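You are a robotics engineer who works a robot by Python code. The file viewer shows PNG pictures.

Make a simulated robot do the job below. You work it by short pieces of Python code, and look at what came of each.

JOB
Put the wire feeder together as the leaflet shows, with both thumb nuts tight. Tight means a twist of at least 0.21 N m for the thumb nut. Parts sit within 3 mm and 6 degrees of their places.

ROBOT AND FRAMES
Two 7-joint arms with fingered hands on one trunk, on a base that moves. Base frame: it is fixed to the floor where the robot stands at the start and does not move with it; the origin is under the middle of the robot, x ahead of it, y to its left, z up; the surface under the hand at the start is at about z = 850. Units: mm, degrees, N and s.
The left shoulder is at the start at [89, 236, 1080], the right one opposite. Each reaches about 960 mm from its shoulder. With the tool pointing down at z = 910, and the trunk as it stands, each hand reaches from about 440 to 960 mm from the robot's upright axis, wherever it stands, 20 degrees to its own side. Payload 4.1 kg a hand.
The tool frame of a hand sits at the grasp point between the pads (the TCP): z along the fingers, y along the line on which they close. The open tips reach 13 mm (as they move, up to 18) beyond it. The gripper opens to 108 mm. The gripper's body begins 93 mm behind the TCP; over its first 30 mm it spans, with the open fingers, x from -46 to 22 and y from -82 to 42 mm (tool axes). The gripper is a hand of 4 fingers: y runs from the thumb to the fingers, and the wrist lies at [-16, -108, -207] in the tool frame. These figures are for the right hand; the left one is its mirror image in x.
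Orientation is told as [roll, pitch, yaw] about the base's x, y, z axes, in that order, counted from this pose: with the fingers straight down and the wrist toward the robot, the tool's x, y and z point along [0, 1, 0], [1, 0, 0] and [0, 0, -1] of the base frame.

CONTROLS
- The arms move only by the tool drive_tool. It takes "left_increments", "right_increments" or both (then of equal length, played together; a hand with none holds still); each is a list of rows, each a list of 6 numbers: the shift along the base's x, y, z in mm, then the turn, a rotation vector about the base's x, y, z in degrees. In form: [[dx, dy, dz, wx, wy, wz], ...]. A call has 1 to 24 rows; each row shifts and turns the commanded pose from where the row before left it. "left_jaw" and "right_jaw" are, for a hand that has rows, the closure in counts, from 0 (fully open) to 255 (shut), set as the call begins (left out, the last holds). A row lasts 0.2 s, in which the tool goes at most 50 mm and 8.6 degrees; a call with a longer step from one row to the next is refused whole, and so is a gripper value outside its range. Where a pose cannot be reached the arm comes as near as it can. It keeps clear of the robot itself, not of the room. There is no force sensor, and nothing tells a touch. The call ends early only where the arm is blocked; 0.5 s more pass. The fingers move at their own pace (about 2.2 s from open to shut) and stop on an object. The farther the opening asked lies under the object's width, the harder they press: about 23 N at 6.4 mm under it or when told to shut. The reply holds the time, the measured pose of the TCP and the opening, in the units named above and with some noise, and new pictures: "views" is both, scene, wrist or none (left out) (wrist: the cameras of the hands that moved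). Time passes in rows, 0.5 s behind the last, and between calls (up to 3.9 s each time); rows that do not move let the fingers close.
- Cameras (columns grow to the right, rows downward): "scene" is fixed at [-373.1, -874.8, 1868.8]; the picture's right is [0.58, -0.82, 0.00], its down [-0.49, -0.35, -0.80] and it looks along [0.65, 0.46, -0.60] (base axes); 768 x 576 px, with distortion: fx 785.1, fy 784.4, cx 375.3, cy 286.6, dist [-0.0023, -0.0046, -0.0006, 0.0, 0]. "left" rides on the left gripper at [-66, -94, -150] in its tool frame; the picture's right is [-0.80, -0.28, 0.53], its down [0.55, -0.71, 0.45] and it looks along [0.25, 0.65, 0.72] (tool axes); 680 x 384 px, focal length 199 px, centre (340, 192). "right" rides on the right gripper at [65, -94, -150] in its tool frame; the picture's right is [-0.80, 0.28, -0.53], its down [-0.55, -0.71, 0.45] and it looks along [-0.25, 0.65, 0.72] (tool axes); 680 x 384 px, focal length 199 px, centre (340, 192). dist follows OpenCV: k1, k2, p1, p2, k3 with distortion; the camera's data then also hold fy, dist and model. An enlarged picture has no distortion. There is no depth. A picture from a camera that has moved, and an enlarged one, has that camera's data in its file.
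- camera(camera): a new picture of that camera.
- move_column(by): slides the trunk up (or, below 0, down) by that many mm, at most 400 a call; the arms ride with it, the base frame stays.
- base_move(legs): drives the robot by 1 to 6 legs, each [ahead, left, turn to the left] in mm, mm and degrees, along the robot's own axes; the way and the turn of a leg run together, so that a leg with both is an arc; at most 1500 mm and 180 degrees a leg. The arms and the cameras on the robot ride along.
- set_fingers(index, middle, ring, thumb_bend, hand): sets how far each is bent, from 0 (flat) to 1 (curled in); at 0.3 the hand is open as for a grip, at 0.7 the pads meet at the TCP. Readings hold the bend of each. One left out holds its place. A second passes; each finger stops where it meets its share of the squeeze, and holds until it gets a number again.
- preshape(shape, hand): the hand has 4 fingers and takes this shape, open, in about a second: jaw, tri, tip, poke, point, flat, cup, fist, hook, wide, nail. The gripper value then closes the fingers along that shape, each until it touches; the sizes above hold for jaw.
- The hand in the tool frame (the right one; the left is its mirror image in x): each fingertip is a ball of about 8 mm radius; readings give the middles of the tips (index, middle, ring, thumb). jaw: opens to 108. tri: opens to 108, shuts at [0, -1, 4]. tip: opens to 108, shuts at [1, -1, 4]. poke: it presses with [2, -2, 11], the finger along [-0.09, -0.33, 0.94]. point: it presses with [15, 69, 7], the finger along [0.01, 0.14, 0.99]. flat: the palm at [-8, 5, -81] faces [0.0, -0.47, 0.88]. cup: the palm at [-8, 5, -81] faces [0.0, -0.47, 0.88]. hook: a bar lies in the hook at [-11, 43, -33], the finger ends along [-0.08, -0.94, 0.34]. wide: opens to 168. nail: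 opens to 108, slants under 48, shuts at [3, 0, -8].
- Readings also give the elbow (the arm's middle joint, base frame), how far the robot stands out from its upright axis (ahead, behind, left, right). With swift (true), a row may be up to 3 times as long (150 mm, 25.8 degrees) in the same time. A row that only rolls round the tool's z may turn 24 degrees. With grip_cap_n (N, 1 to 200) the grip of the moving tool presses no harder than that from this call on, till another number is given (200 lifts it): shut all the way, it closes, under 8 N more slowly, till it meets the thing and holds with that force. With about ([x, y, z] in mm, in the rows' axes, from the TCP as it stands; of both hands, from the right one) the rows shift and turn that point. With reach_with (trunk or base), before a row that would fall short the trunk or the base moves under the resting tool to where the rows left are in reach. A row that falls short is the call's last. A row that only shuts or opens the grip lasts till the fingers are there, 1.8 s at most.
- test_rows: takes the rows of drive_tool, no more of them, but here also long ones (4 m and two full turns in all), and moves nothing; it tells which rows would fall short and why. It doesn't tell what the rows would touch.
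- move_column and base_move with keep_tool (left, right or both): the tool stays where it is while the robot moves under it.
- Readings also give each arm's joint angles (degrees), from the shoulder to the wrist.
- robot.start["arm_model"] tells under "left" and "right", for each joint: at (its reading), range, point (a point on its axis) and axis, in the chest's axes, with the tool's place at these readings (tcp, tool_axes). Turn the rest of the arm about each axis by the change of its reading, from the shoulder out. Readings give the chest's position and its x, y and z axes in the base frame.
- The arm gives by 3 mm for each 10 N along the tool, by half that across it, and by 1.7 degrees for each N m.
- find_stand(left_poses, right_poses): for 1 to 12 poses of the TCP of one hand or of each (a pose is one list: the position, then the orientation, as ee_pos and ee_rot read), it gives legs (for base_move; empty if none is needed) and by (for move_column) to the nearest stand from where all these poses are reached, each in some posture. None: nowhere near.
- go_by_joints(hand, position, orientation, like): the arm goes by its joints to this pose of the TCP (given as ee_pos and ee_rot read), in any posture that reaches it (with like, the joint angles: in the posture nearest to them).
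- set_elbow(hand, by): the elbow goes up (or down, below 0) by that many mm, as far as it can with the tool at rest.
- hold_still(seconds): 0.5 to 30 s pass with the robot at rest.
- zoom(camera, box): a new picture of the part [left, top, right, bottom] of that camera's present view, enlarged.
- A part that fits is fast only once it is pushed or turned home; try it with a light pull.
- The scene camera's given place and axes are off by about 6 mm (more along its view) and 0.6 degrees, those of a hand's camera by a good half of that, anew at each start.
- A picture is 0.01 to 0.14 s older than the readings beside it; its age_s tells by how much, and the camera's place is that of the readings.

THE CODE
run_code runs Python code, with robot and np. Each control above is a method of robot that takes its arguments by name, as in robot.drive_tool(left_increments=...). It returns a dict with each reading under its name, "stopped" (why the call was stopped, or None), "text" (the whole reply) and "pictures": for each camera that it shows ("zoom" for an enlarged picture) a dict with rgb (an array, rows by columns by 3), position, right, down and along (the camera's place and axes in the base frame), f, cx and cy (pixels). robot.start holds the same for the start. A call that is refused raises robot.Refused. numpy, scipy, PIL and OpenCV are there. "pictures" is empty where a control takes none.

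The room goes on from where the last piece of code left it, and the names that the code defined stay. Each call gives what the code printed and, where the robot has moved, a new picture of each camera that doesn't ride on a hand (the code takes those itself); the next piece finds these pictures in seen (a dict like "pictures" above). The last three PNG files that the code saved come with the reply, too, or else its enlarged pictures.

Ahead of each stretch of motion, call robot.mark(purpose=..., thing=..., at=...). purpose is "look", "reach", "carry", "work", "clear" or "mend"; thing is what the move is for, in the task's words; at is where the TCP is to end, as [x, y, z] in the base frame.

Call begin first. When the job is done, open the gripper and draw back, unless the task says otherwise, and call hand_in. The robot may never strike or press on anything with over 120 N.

Request:
begin()

```text
The code runs in /workdir/runs/start0.
time_s: 0.0
left_ee_pos: [646.8, 178.0, 979.7]
left_ee_rot: [0.0, 0.1, 0.1]
left_opening: 107.4
left_shape: jaw
left_bend: [0.3, 0.3, 0.3, 0.3]
left_fingertips: [[-9.1, 60.8, 3.9], [9.4, 61.1, 4.6], [28.0, 61.9, 0.3], [6.9, -61.5, 2.0]]
left_joint angles: [62.4, 48.8, -37.2, 120.6, 52.5, -104.2, 65.1]
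left_elbow: [397.9, 451.4, 1006.3]
right_ee_pos: [582.9, -302.8, 1114.1]
right_ee_rot: [0.1, 0.0, 0.1]
right_opening: 107.8
right_shape: jaw
right_bend: [0.3, 0.3, 0.3, 0.3]
right_fingertips: [[8.7, 61.4, 3.9], [-9.2, 62.6, 4.1], [-28.5, 61.8, -0.2], [-6.9, -60.7, 2.7]]
right_joint angles: [74.9, 75.7, -30.2, 100.3, -100.8, 97.9, -142.0]
right_elbow: [303.4, -547.3, 1151.3]
trunk travel left (down, up): [-575.0, 365.0]
robot x, y, heading: [-4.1, 6.0, -0.1]
stands out: [730.0, 289.0, 531.0, 628.0]
chest position: [4.7, 0.0, 1068.2]
chest axes: [[1.0, 0.0, -0.0042], [0.0, 1.0, 0.0006], [0.0042, -0.0006, 1.0]]
at 0 s; pictures: scene
```

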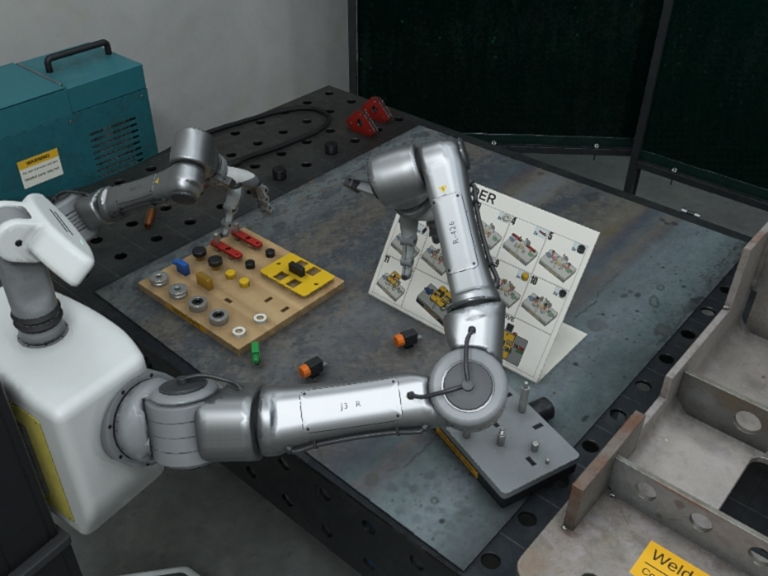

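```python
from PIL import Image
import cv2
def save(p,name):
    Image.fromarray(np.asarray(p['rgb']).astype(np.uint8)).save(name)
print(robot.start.keys())
r=robot.zoom(camera='scene',box=[130,210,350,375]); save(r['pictures']['zoom'],'tray.png')
print({k:v for k,v in r['pictures']['zoom'].items() if k!='rgb'}, r['pictures']['zoom']['rgb'].shape)
r=robot.camera(camera='right'); save(r['pictures']['right'],'right.png')
print({k:v for k,v in r['pictures']['right'].items() if k!='rgb'})
r=robot.camera(camera='left'); save(r['pictures']['left'],'left.png')
print({k:v for k,v in r['pictures']['left'].items() if k!='rgb'})
print(robot.start['arm_model'])
```

```text
dict_keys(['stopped', 'text', 'time_s', 'left_ee_pos', 'left_ee_rot', 'left_opening', 'left_shape', 'left_bend', 'left_fingertips', 'left_joint angles', 'left_elbow', 'right_ee_pos', 'right_ee_rot', 'right_opening', 'right_shape', 'right_bend', 'right_fingertips', 'right_joint angles', 'right_elbow', 'trunk travel left (down, up)', 'robot x, y, heading', 'stands out', 'chest position', 'chest axes', 'pictures', 'arm_model'])
{'position': array([-373.1, -874.8, 1868.8]), 'right': array([ 0.5788, -0.8155,  0.    ]), 'down': array([-0.4893, -0.3473, -0.8   ]), 'along': array([ 0.6524,  0.463 , -0.6   ]), 'f': 2736.3, 'cx': 855.6, 'cy': 267.2, 'age_s': 0.029} (576, 768, 3)
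{'position': array([ 488.8, -237.6, 1265.5]), 'right': array([ 0.2836, -0.797 ,  0.5332]), 'down': array([-0.7061, -0.5498, -0.4462]), 'along': array([ 0.6488, -0.2501, -0.7187]), 'f': 199.1, 'cx': 340.0, 'cy': 192.0, 'age_s': 0.04}
{'position': array([ 555.3,  113. , 1128.3]), 'right': array([-0.2826, -0.7977, -0.5325]), 'down': array([-0.706 ,  0.5488, -0.4475]), 'along': array([ 0.6493,  0.2496, -0.7184]), 'f': 199.1, 'cx': 340.0, 'cy': 192.0, 'age_s': 0.038}
{'left': {'at': [62.36, 48.84, -37.19, 120.55, 52.49, -104.19, 65.13], 'range': [[-66.0, 170.0], [-23.0, 147.0], [-147.0, 147.0], [2.0, 144.0], [-164.0, 164.0], [-115.0, 115.0], [-172.0, 172.0]], 'point': [[65.5, 166.3, 0.5], [84.7, 236.5, 11.7], [171.5, 307.4, -13.6], [394.3, 452.3, -60.2], [443.7, 365.7, -13.2], [530.0, 195.7, 122.1], [563.4, 195.7, 78.4]], 'axis': [[0.0012, -0.9555, -0.2949], [0.4604, -0.2613, 0.8484], [-0.7551, -0.6178, 0.2195], [0.0936, -0.4329, -0.8966], [-0.175, 0.8793, -0.4429], [-0.7205, -0.421, -0.5511], [-0.6077, 0.0003, 0.7942]], 'slides': [False, False, False, False, False, False, False], 'tcp': [639.7, 179.4, -84.1], 'tool_axes': [[-0.0001, 1.0, -0.0005], [1.0, 0.0002, 0.0074], [0.0074, -0.0005, -1.0]]}, 'right': {'at': [74.85, 75.7, -30.15, 100.3, -100.81, 97.9, -142.03], 'range': [[-66.0, 170.0], [-23.0, 147.0], [-147.0, 147.0], [2.0, 144.0], [-164.0, 164.0], [-115.0, 115.0], [-172.0, 172.0]], 'point': [[65.5, -165.0, 0.7], [86.4, -233.8, 16.2], [144.3, -332.0, 30.4], [299.4, -546.5, 83.2], [375.3, -506.0, 152.1], [463.8, -317.7, 258.6], [497.2, -317.7, 214.9]], 'axis': [[-0.0012, -0.9552, 0.2961], [-0.2574, -0.2858, -0.9231], [0.5036, -0.8549, 0.1243], [-0.5838, -0.2307, 0.7784], [0.5366, 0.61, 0.5832], [-0.4891, 0.7879, -0.3742], [0.6075, -0.0002, -0.7943]], 'slides': [False, False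, False, False, False, False, False], 'tcp': [573.5, -301.6, 52.4], 'tool_axes': [[-0.0005, 1.0, -0.0006], [1.0, 0.0005, 0.0071], [0.0071, -0.0006, -1.0]]}}
at 0 s; pictures: tray.png, right.png, left.png
```

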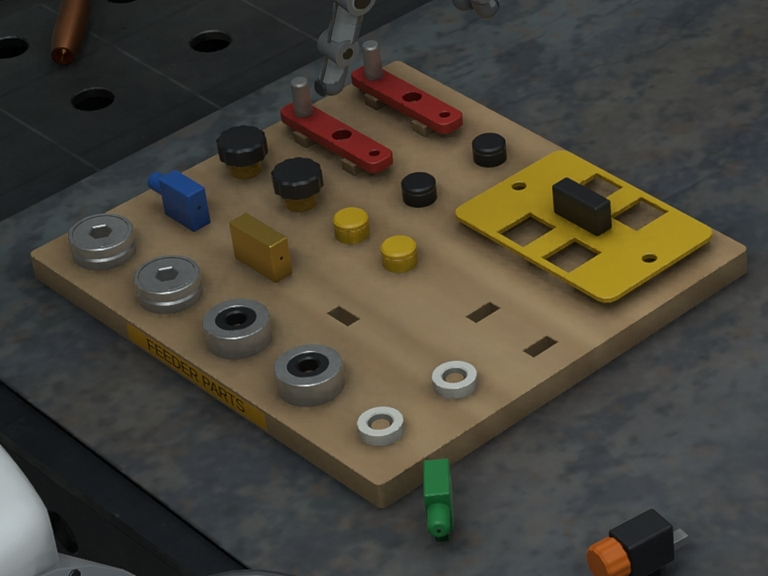

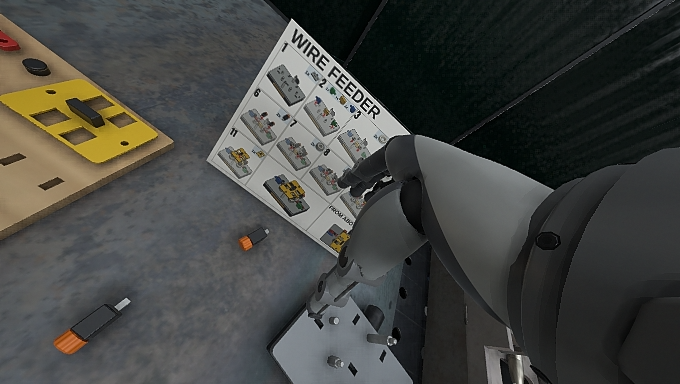

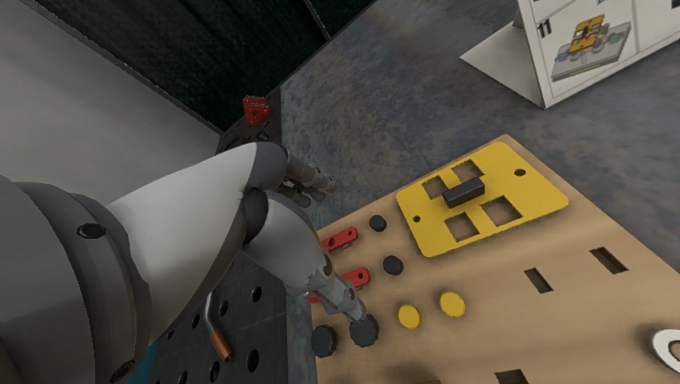

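```python
r=robot.zoom(camera='right',box=[200,10,420,270]); save(r['pictures']['zoom'],'z1.png'); print(r['pictures']['zoom']['rgb'].shape)
r=robot.zoom(camera='scene',box=[360,175,610,390]); save(r['pictures']['zoom'],'z2.png')
r=robot.zoom(camera='scene',box=[420,375,590,510]); save(r['pictures']['zoom'],'z3.png')
```

```text
(384, 680, 3)
at 0 s; pictures: z1.png, z2.png, z3.png
```

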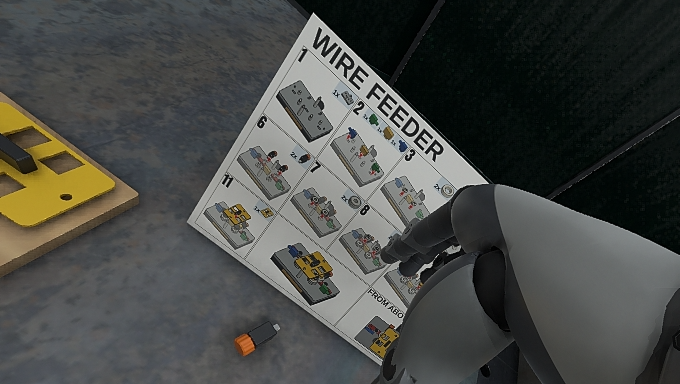

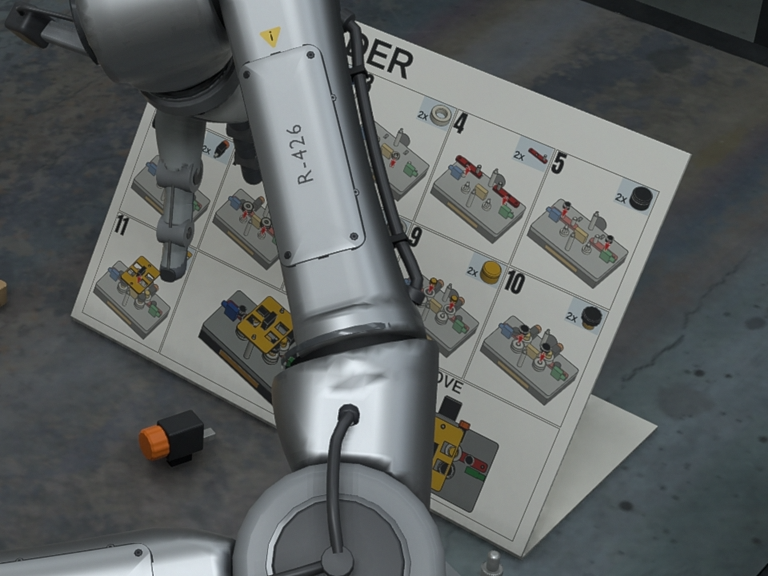

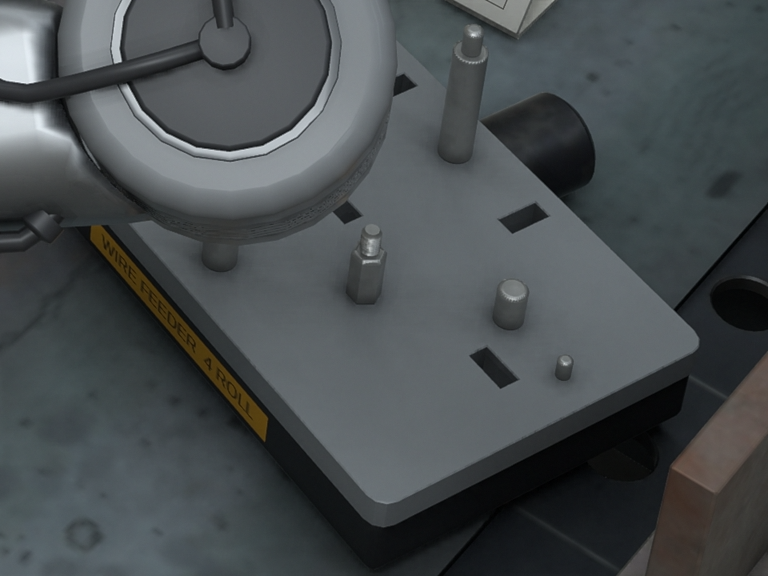

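```python
def zoom(cam,box,name=None):
    r=robot.zoom(camera=cam,box=[float(b) for b in box]); p=r['pictures']['zoom']
    if name: save(p,name)
    return p
zoom('right',[260,40,373,104],'z1.png')
zoom('right',[285,70,398,134],'z2.png')
zoom('right',[235,95,348,159],'z3.png')
```

```text
at 0 s; pictures: z1.png, z2.png, z3.png
```

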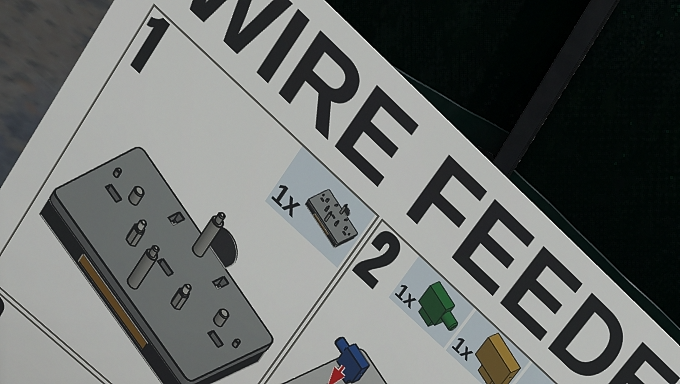

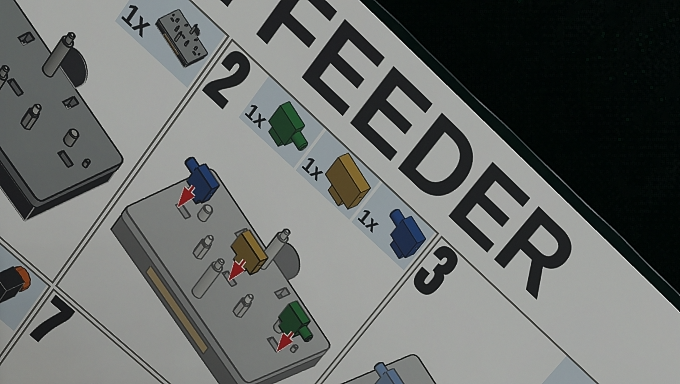

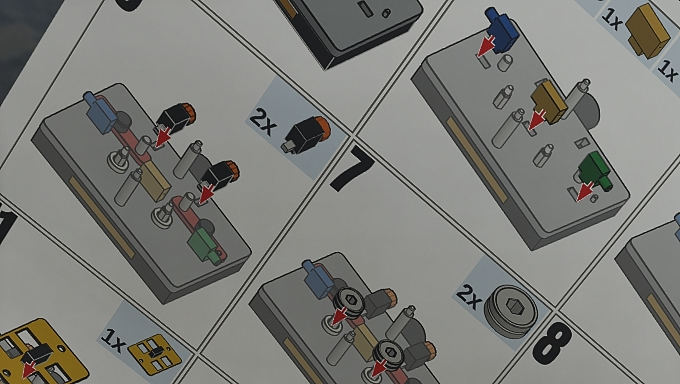

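```python
def proj(p,X):
    X=np.atleast_2d(np.asarray(X,float))-p['position']
    x=X@p['right']; y=X@p['down']; z=X@p['along']
    return np.stack([p['cx']+p['f']*x/z, p['cy']+p.get('fy',p['f'])*y/z],-1).squeeze()
def ray(p,uv):
    d=p['along']+(uv[0]-p['cx'])/p['f']*p['right']+(uv[1]-p['cy'])/p.get('fy',p['f'])*p['down']
    return d/np.linalg.norm(d)
def hitz(p,uv,z):
    d=ray(p,uv); return p['position']+d*(z-p['position'][2])/d[2]
def mosaic(cam,box,S=6):
    W,H=(768,576) if cam=='scene' else (680,384)
    w,h=W/S,H/S
    base=robot.camera(camera=cam)['pictures'][cam]
    f=base['f']*S
    cx=(base['cx']-box[0])*S; cy=(base['cy']-box[1])*S
    out=np.zeros((int((box[3]-box[1])*S),int((box[2]-box[0])*S),3),np.uint8)
    y=box[1]
    while y<box[3]:
        x=box[0]
        while x<box[2]:
            xx=min(x,W-w); yy=min(y,H-h)
            p=zoom(cam,[xx,yy,xx+w,yy+h])
            s=f/p['f']
            M=np.array([[s,0,cx-s*p['cx']],[0,s,cy-s*p['cy']]])
            im=cv2.warpAffine(np.asarray(p['rgb']).astype(np.uint8),M,(out.shape[1],out.shape[0]),flags=cv2.INTER_LINEAR)
            m=cv2.warpAffine(np.ones((H,W),np.uint8)*255,M,(out.shape[1],out.shape[0]))
            out[m==255]=im[m==255]
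            x+=w-2
        y+=h-2
    return dict(rgb=out,position=base['position'],right=base['right'],down=base['down'],along=base['along'],f=f,cx=cx,cy=cy)
mR=mosaic('right',[195,10,425,270]); save(mR,'mR.png')
mS=mosaic('scene',[360,175,610,390]); save(mS,'mS.png')
print(mR['rgb'].shape,mS['rgb'].shape)
```

```text
(1560, 1380, 3) (1290, 1500, 3)
at 0 s; pictures: mR.png, mS.png
```

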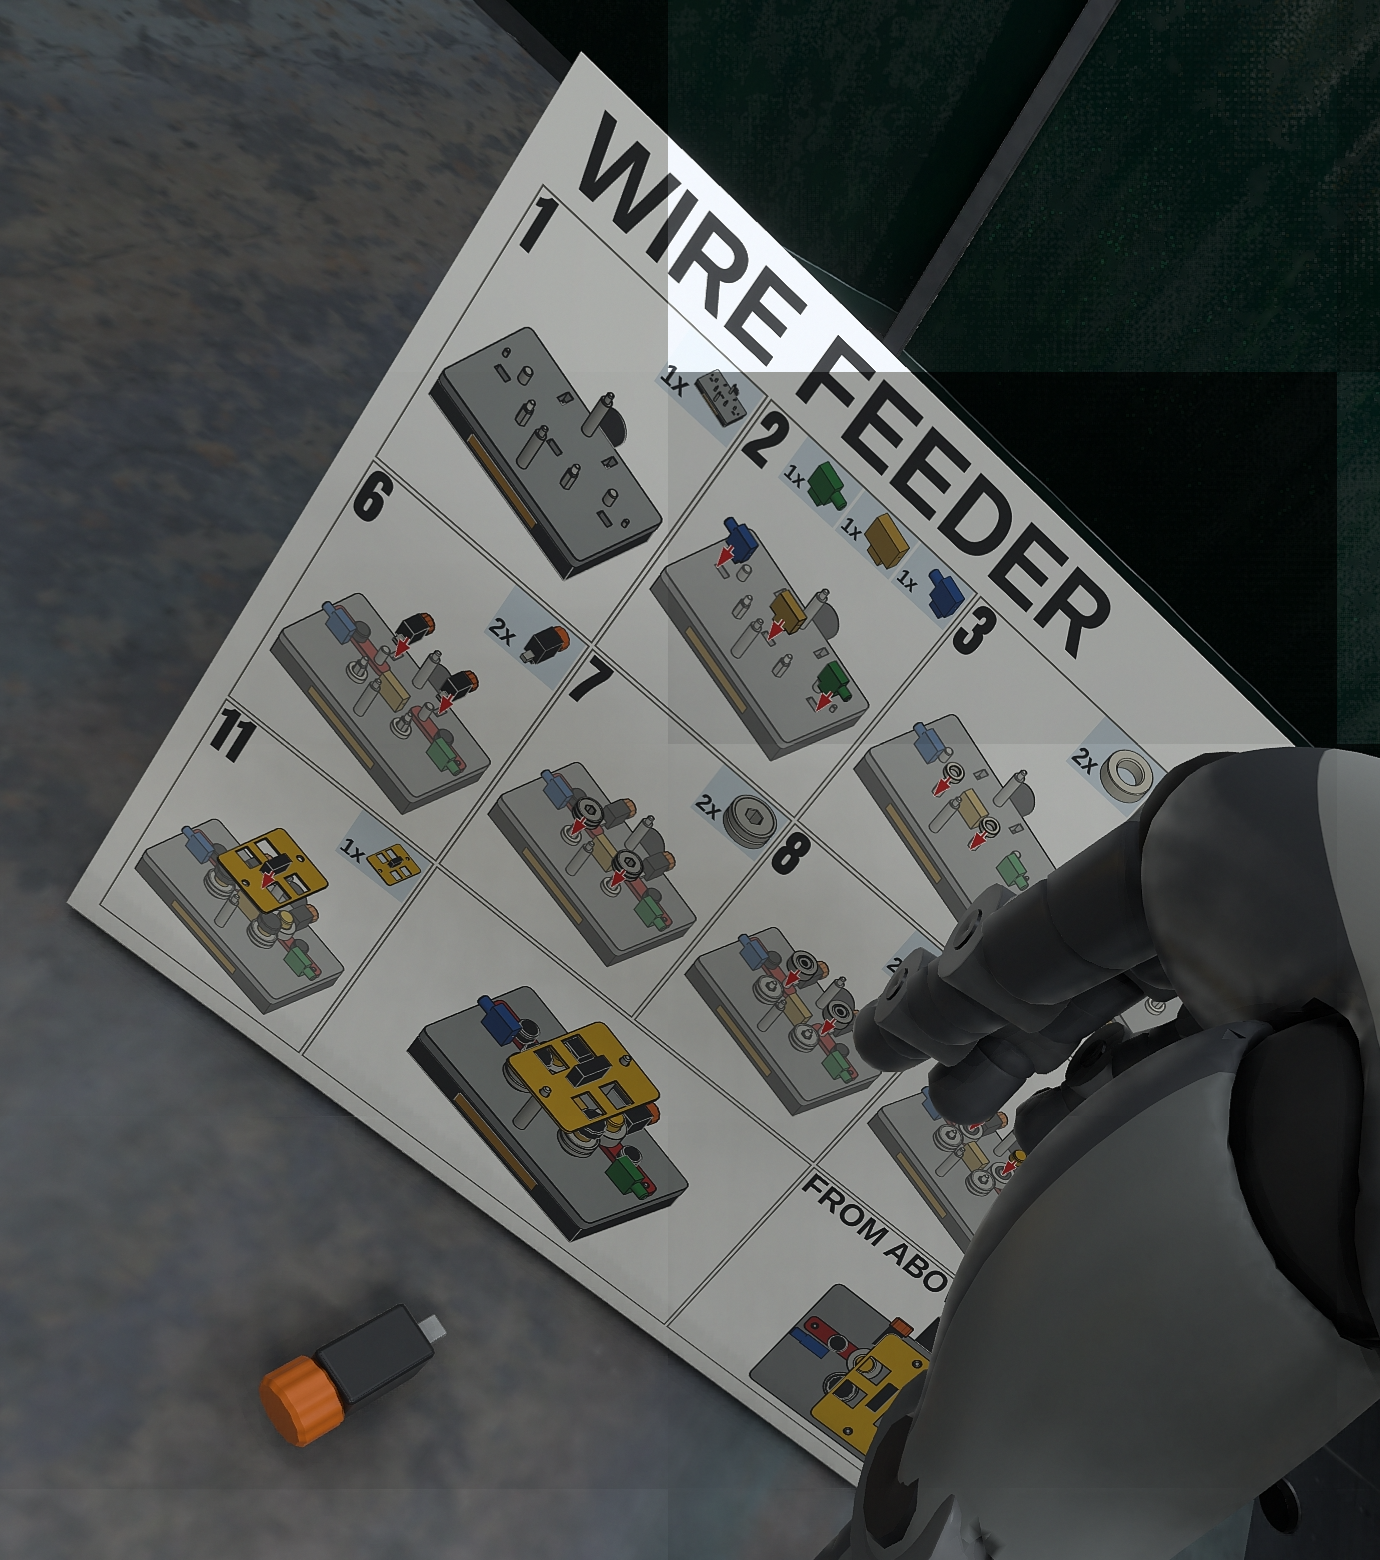

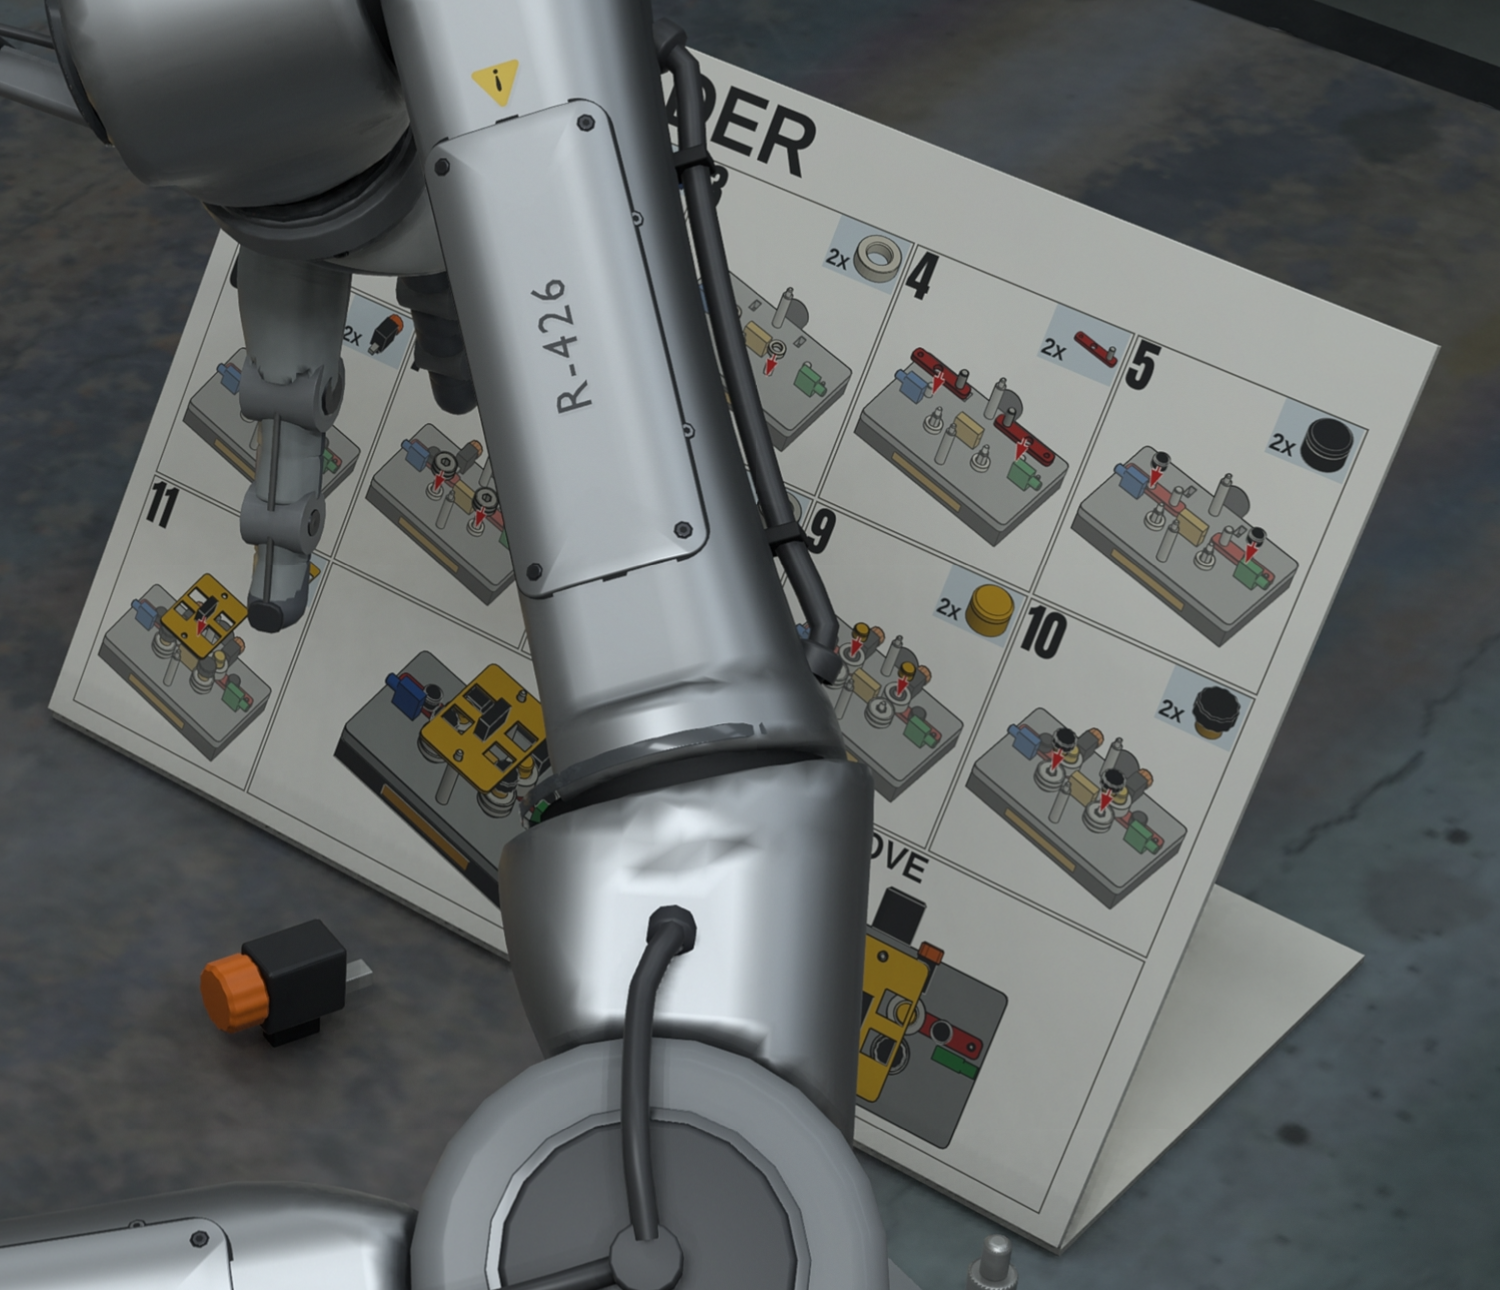

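```python
mT=mosaic('scene',[130,215,350,385]); save(mT,'mT.png')
mB=mosaic('scene',[420,370,590,512]); save(mB,'mB.png')
mR2=mosaic('right',[240,270,430,384]); save(mR2,'mR2.png')
```

```text
at 0 s; pictures: mT.png, mB.png, mR2.png
```

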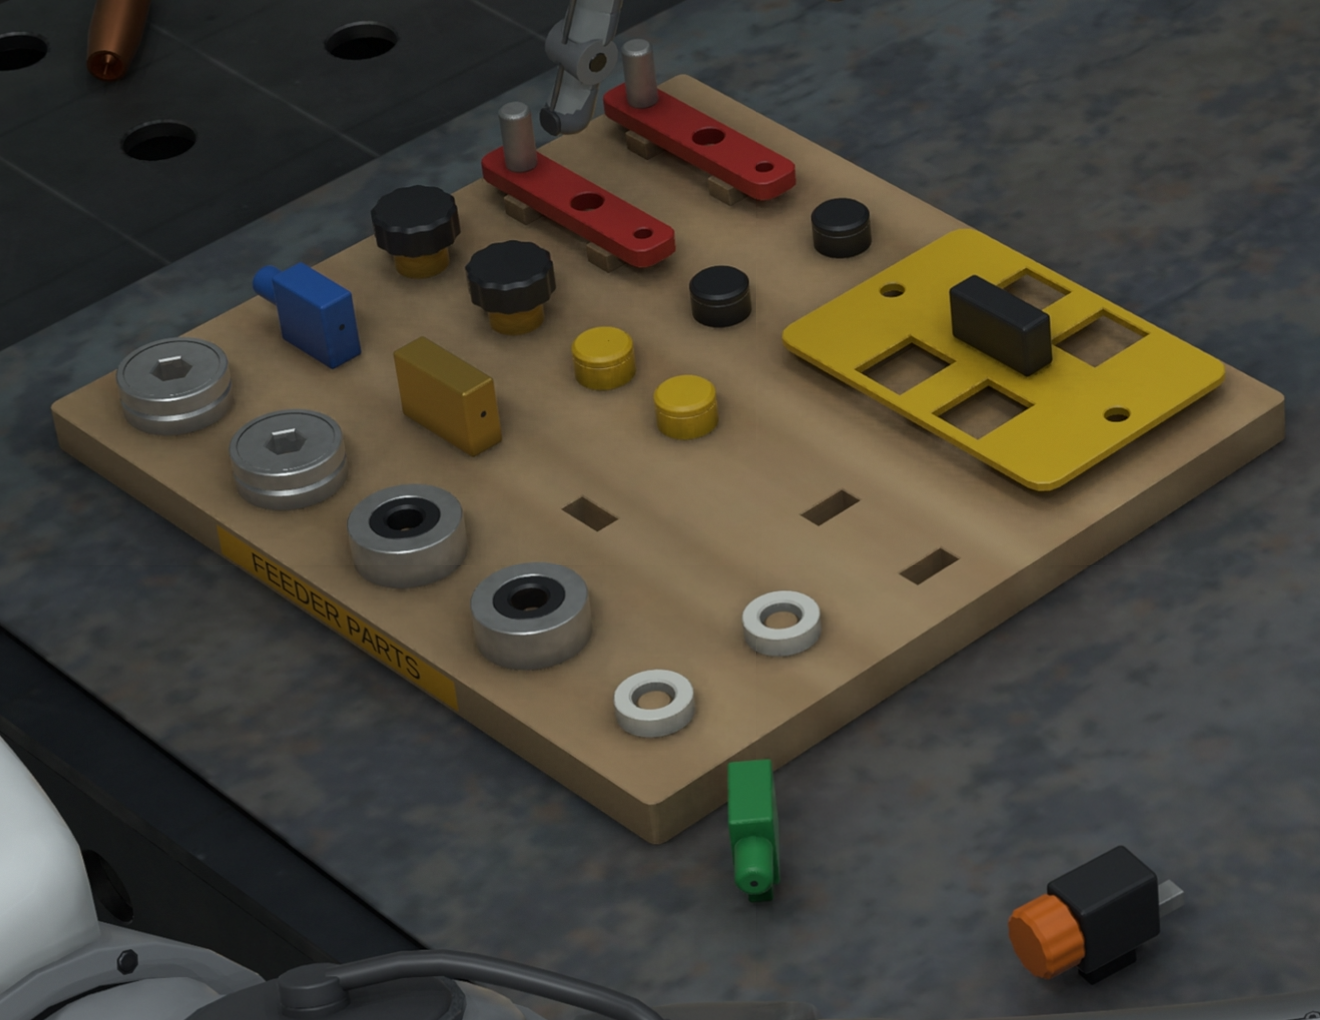

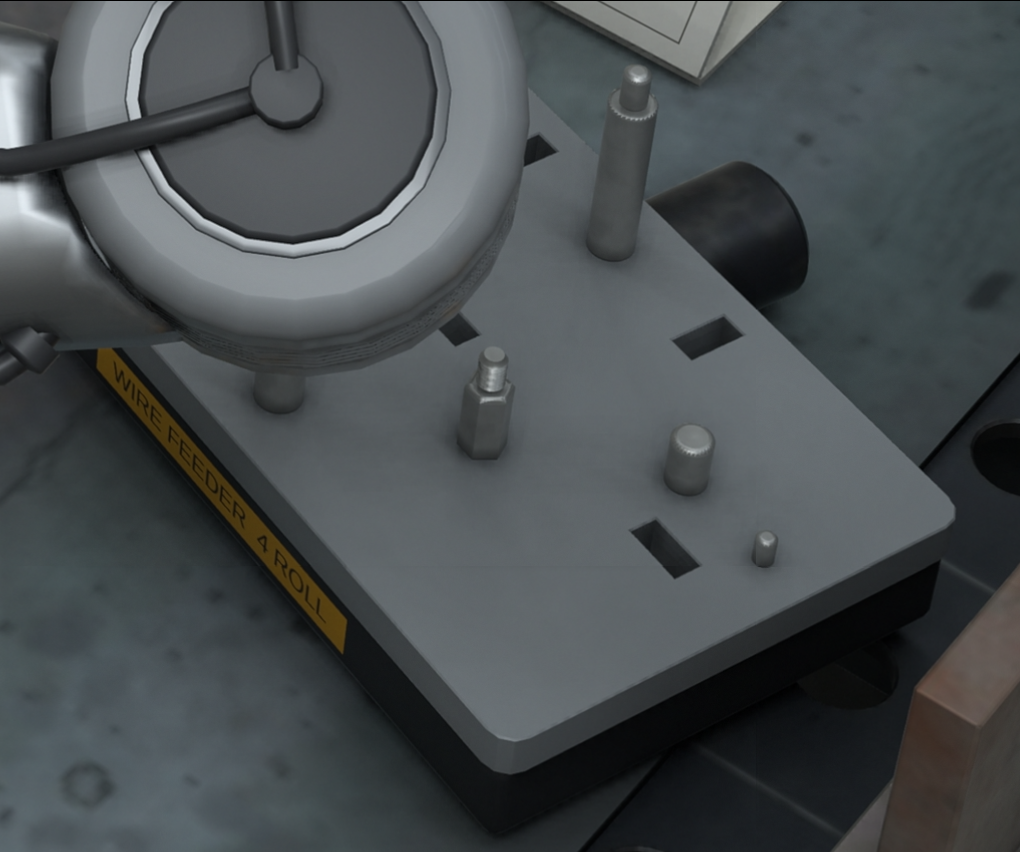

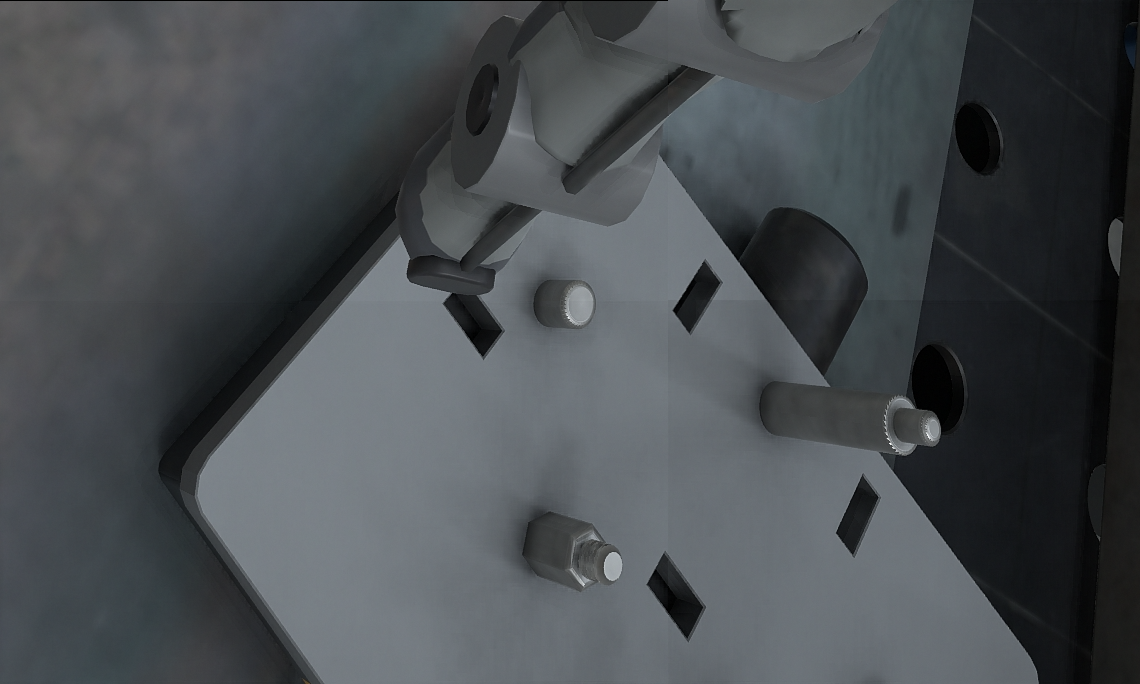

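```python
mR3=mosaic('right',[0,0,200,384],S=4); save(mR3,'mR3.png')
mL=mosaic('left',[290,120,680,384],S=4); save(mL,'mL.png')
```

```text
at 0 s; pictures: mR3.png, mL.png
```

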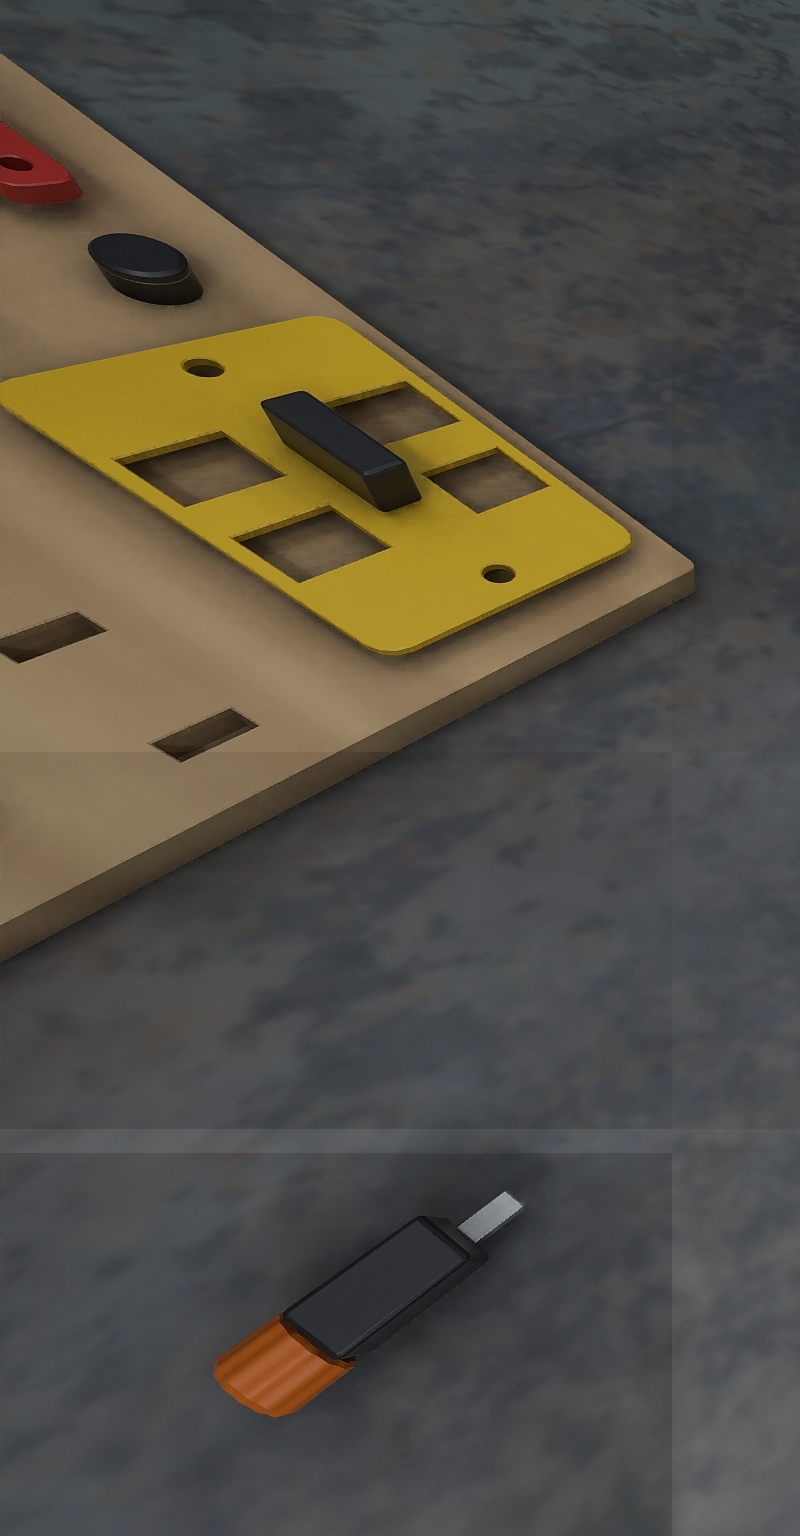

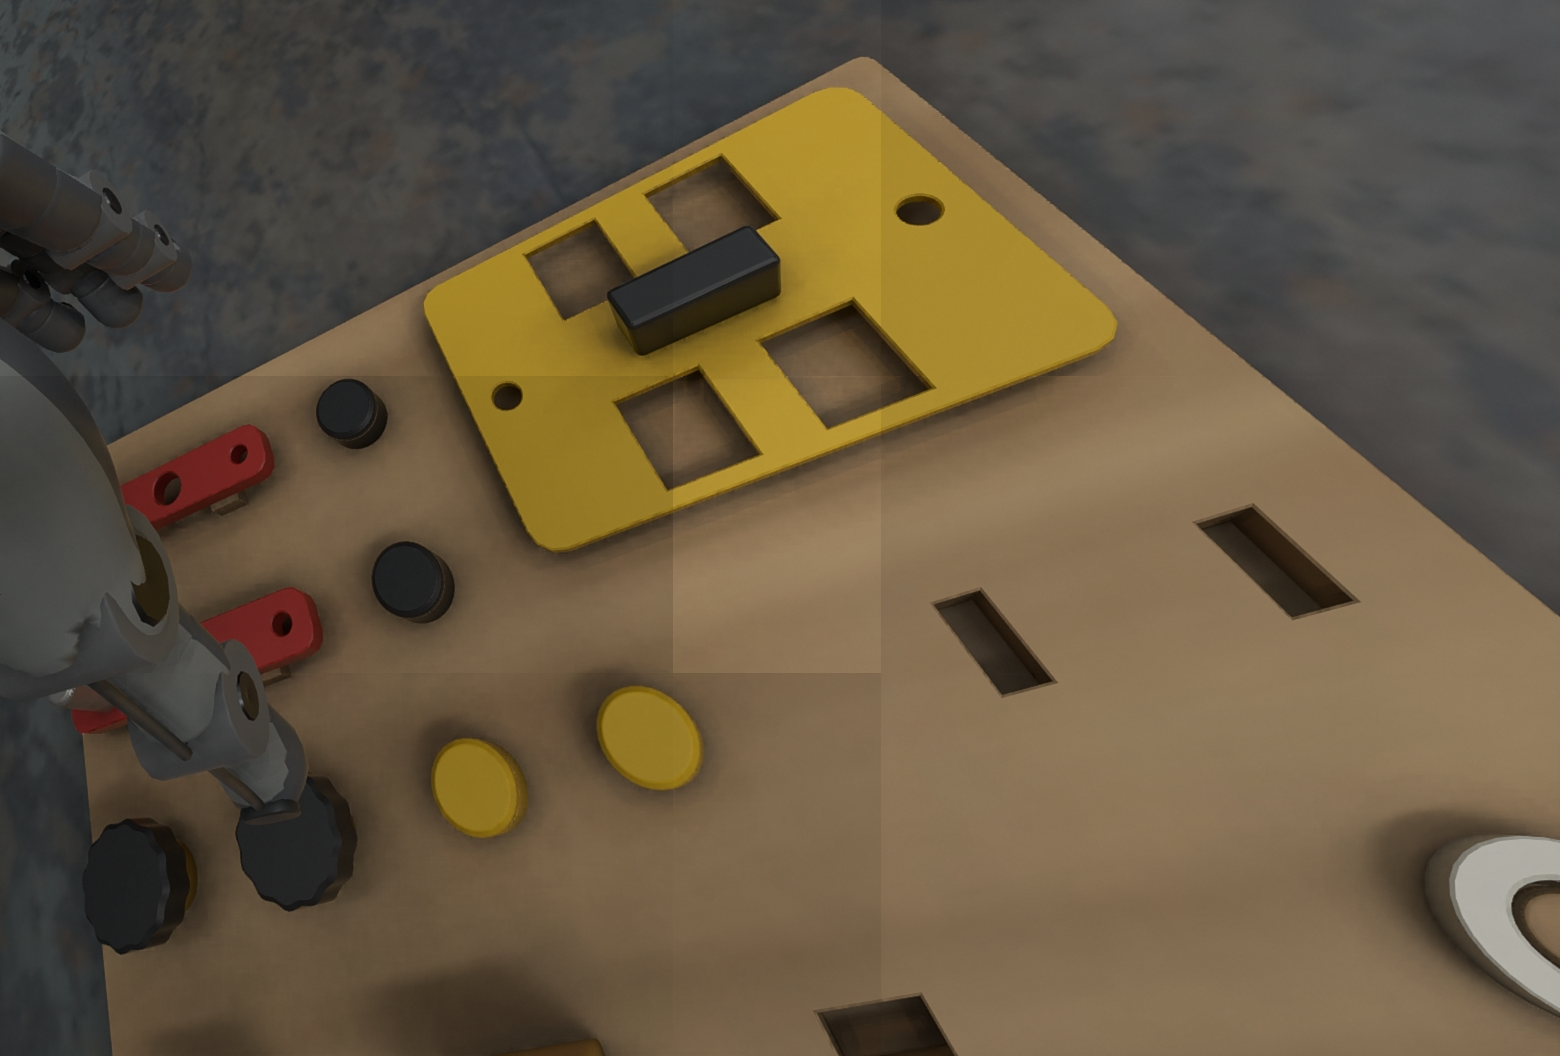

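```python
np.set_printoptions(precision=1,suppress=True,linewidth=160)
def tri(obs):
    A=np.zeros((3,3));b=np.zeros(3)
    for p,uv in obs:
        d=ray(p,uv);M=np.eye(3)-np.outer(d,d);A+=M;b+=M@p['position']
    X=np.linalg.solve(A,b)
    res=[np.linalg.norm(np.cross(X-p['position'],ray(p,uv))) for p,uv in obs]
    return X,np.array(res)
P={
'gA':[(mT,(892,290)),(mL,(507,395)),(mR3,(203,367))],
'gB':[(mT,(1116,414)),(mL,(920,209)),(mR3,(498,573))],
's1a':[(mT,(843,489)),(mL,(932,604)),(mR3,(78,611))],
's1b':[(mT,(860,500)),(mL,(982,588)),(mR3,(107,630))],
's2a':[(mT,(942,548)),(mL,(1194,523)),(mR3,(231,707))],
's2b':[(mT,(959,559)),(mL,(1254,504)),(mR3,(259,726))],
's2c':[(mT,(916,585)),(mL,(1360,602)),(mR3,(180,763))],
'cap1':[(mT,(841,214)),(mL,(347,409)),(mR3,(138,254))],
'postTop':[(mB,(637,73)),(mR2,(930,427))],
'slotTR_a':[(mB,(724,314)),(mR2,(864,474))],
}
for k,o in P.items():
    print(k,*tri(o), tri(o[1:])[0] if len(o)>2 else '')
for n,uv in dict(hex=(493,355),piv=(692,436),pin=(766,537),c1=(505,742),c2=(953,510)).items(): print(n,hitz(mB,uv,885))
for n,uv in dict(green=(750,795),t1=(1100,872)).items(): print(n,hitz(mT,uv,885))
print(hitz(mS,(295,940),885))
for uv in [(52,408),(652,805),(1285,397),(685,72)]: print(hitz(mT,uv,865))
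```

```text
gA [666.8 120.7 874. ] [8.1 4.9 6.1] [665.7 116.9 885.7]
gB [652.7   2.8 876.5] [8.4 4.9 5.3] [653.5   2.1 884.8]
s1a [574.7  65.7 861.7] [6.3 4.1 5.8] [575.9  63.8 872.3]
s1b [573.2  55.6 862.6] [6.8 4.6 5.8] [574.7  53.8 873.1]
s2a [569.   14.9 862.6] [6.7 4.3 5.7] [570.6  14.2 872.1]
s2b [567.5   4.9 863.3] [7.  4.8 5.3] [569.3   4.1 872.5]
s2c [547.2   7.1 863.5] [6.5 4.5 5.3] [549.3   6.3 872.4]
cap1 [692.9 169.5 874.3] [8.  4.3 6.7] [690.1 163.7 887.4]
postTop [ 551.7 -531.4  959. ] [4.9 4.9] 
slotTR_a [ 545.5 -570.3  891.8] [4.9 4.9] 
hex [ 494.3 -520.8  885. ]
piv [ 499.3 -579.6  885. ]
pin [ 478.3 -611.8  885. ]
c1 [ 377.  -586.6  885. ]
c2 [ 516.2 -649.   885. ]
green [408.2 -41.1 885. ]
t1 [ 444.  -153.9  885. ]
[ 615.8 -253.6  885. ]
[435.2 321.  865. ]
[402.2  -1.8 865. ]
[695.5 -34.3 865. ]
[730.5 289.7 865. ]
at 0 s; pictures: none, as the robot has not moved
```

```python
import time
for i in range(4):
    r=robot.camera(camera='left')
    print(r.keys() if i==0 else '', r['pictures']['left']['position'], np.round(r['pictures']['left']['along']*1000,2))
print(r['text'])
s=robot.start['pictures']['scene']
print({k:v for k,v in s.items() if k!='rgb'})
for uv,z in [((210,450),850),((430,570),850),((565,530),850),((572,487),950),((640,412),950),((520,570),850),((700,340),950),((88,290),850),((535,382),850),((370,292),850),((587,334),850)]:
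    print(uv,z,hitz(s,uv,z))
zoom('scene',[450,200,768,576],'z1.png'); zoom('scene',[0,330,450,576],'z2.png')
```

```text
dict_keys(['stopped', 'text', 'taken', 'pictures']) [ 555.3  113.  1128.3] [ 649.3  249.6 -718.4]
 [ 555.3  113.  1128.3] [ 649.3  249.6 -718.4]
 [ 555.3  113.  1128.3] [ 649.3  249.6 -718.4]
 [ 555.3  113.  1128.3] [ 649.3  249.6 -718.4]
taken
{'position': array([-373.1, -874.8, 1868.8]), 'right': array([ 0.6, -0.8,  0. ]), 'down': array([-0.5, -0.3, -0.8]), 'along': array([ 0.7,  0.5, -0.6]), 'f': 785.1, 'cx': 375.3, 'cy': 286.6, 'fy': 784.4, 'dist': array([-0., -0., -0.,  0.,  0.]), 'model': 'radial', 'age_s': 0.029}
(210, 450) 850 [ 196.5 -127.5  850. ]
(430, 570) 850 [ 218.2 -553.1  850. ]
(565, 530) 850 [ 396.1 -684.8  850. ]
(572, 487) 950 [ 394.9 -680.7  950. ]
(640, 412) 950 [ 598.  -707.5  950. ]
(520, 570) 850 [ 294.2 -660.3  850. ]
(700, 340) 950 [ 832.1 -731.5  950. ]
(88, 290) 850 [367.1 408.1 850. ]
(535, 382) 850 [ 665.2 -502.4  850. ]
(370, 292) 850 [712.4 -90.5 850. ]
(587, 334) 850 [ 850.9 -525.8  850. ]
at 0 s; pictures: z1.png, z2.png
```

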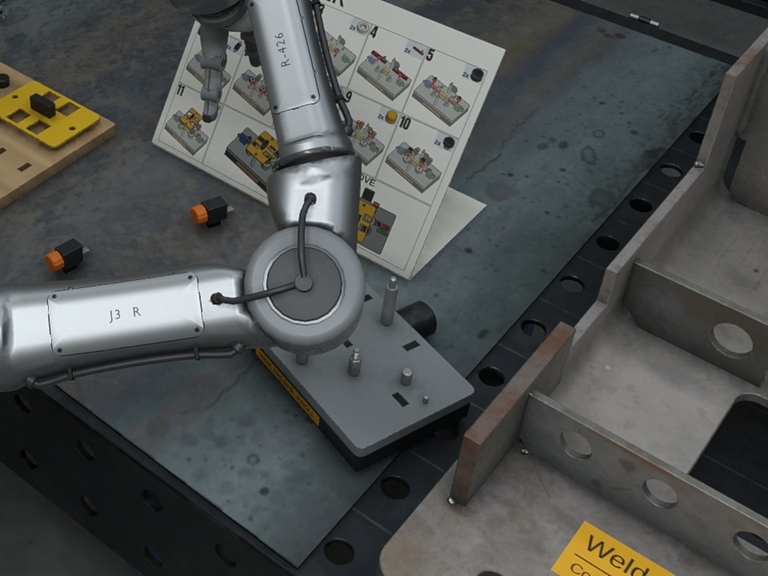

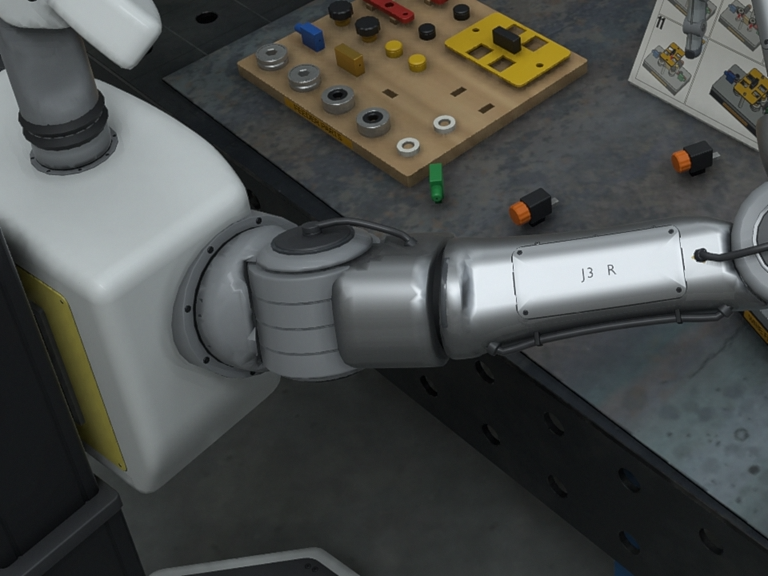

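```python
from scipy.spatial.transform import Rotation as Rot
from scipy.optimize import least_squares
AM=robot.start['arm_model']
R0=np.array([[0,1,0],[1,0,0],[0,0,-1.]]).T
def Rof(rpy): return Rot.from_euler('xyz',rpy,degrees=True).as_matrix()@R0
def rpyof(R): return Rot.from_matrix(R@R0.T).as_euler('xyz',degrees=True)
def rodr(a,t):
    K=np.array([[0,-a[2],a[1]],[a[2],0,-a[0]],[-a[1],a[0],0]]);return np.eye(3)+np.sin(t)*K+(1-np.cos(t))*K@K
def fk(h,q):
    m=AM[h];R=np.eye(3);t=np.zeros(3);pts=[]
    for i in range(7):
        a=np.array(m['axis'][i]);a=a/np.linalg.norm(a);p=np.array(m['point'][i])
        pts.append(R@p+t)
        Ri=rodr(a,np.radians(q[i]-m['at'][i]))
        t=R@(p-Ri@p)+t;R=R@Ri
    return R@np.array(m['tcp'])+t,R@np.array(m['tool_axes']).T,np.array(pts)
def ik(h,pos,R,q0,w=0.02):
    rg=np.array(AM[h]['range']);mid=rg.mean(1);half=(rg[:,1]-rg[:,0])/2
    def f(q):
        p,Rr,_=fk(h,q)
        return np.r_[p-pos,Rot.from_matrix(Rr@R.T).as_rotvec()*300, 3*((q-mid)/half)**5]
    s=least_squares(f,np.clip(q0,rg[:,0]+1,rg[:,1]-1),bounds=(rg[:,0],rg[:,1]),x_scale=30,max_nfev=40)
    return s.x,np.linalg.norm(s.fun[:6]),np.min(np.minimum(s.x-rg[:,0],rg[:,1]-s.x))
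q0=np.array(AM['left']['at'])
def yawrange(h,chest,pos,y0=-20,step=15):
    q,e,m=ik(h,np.array(pos)-chest,Rof([0,0,y0]),AM[h]['at'])
    if e>2: return None
    out=[]
    for sg in(-1,1):
        qq=q.copy();y=y0
        while abs(y-y0)<260:
            q2,e,m=ik(h,np.array(pos)-chest,Rof([0,0,y+sg*step]),qq)
            if e>2 or np.abs(q2-qq).max()>50:break
            qq=q2;y+=sg*step
        out.append(y)
    return out
t=time.time()
for ch in [(5,-250,1068),(5,-250,1200),(5,-250,1300),(5,-350,1250)]:
    print(ch,[(n,yawrange('left',np.array(ch),p)) for n,p in dict(arm=(690,240,890),roll=(455,280,880),green=(408,-41,880),t1=(444,-154,880),t2=(615,-253,880),bl=(540,-400,900),br=(490,-580,900)).items()])
print(time.time()-t)
zoom('scene',[120,440,460,576],'z1.png')
```

```text
(5, -250, 1068) [('arm', [-95, 160]), ('roll', [-200, 145]), ('green', None), ('t1', None), ('t2', [-245, 130]), ('bl', [-245, 115]), ('br', [-140, 40])]
(5, -250, 1200) [('arm', [-80, 145]), ('roll', [-20, -20]), ('green', None), ('t1', [-290, 55]), ('t2', [-245, 130]), ('bl', [-260, 115]), ('br', [-140, 25])]
(5, -250, 1300) [('arm', [-65, 130]), ('roll', [-290, 130]), ('green', [-290, 85]), ('t1', [-290, 70]), ('t2', [-230, 115]), ('bl', [-200, 100]), ('br', [-125, 10])]
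(5, -350, 1250) [('arm', [-50, 130]), ('roll', [-185, -20]), ('green', [-50, 10]), ('t1', [-290, 85]), ('t2', [-245, 85]), ('bl', [-260, 70]), ('br', [-185, 70])]
47.70882725715637
at 0 s; pictures: z1.png
```

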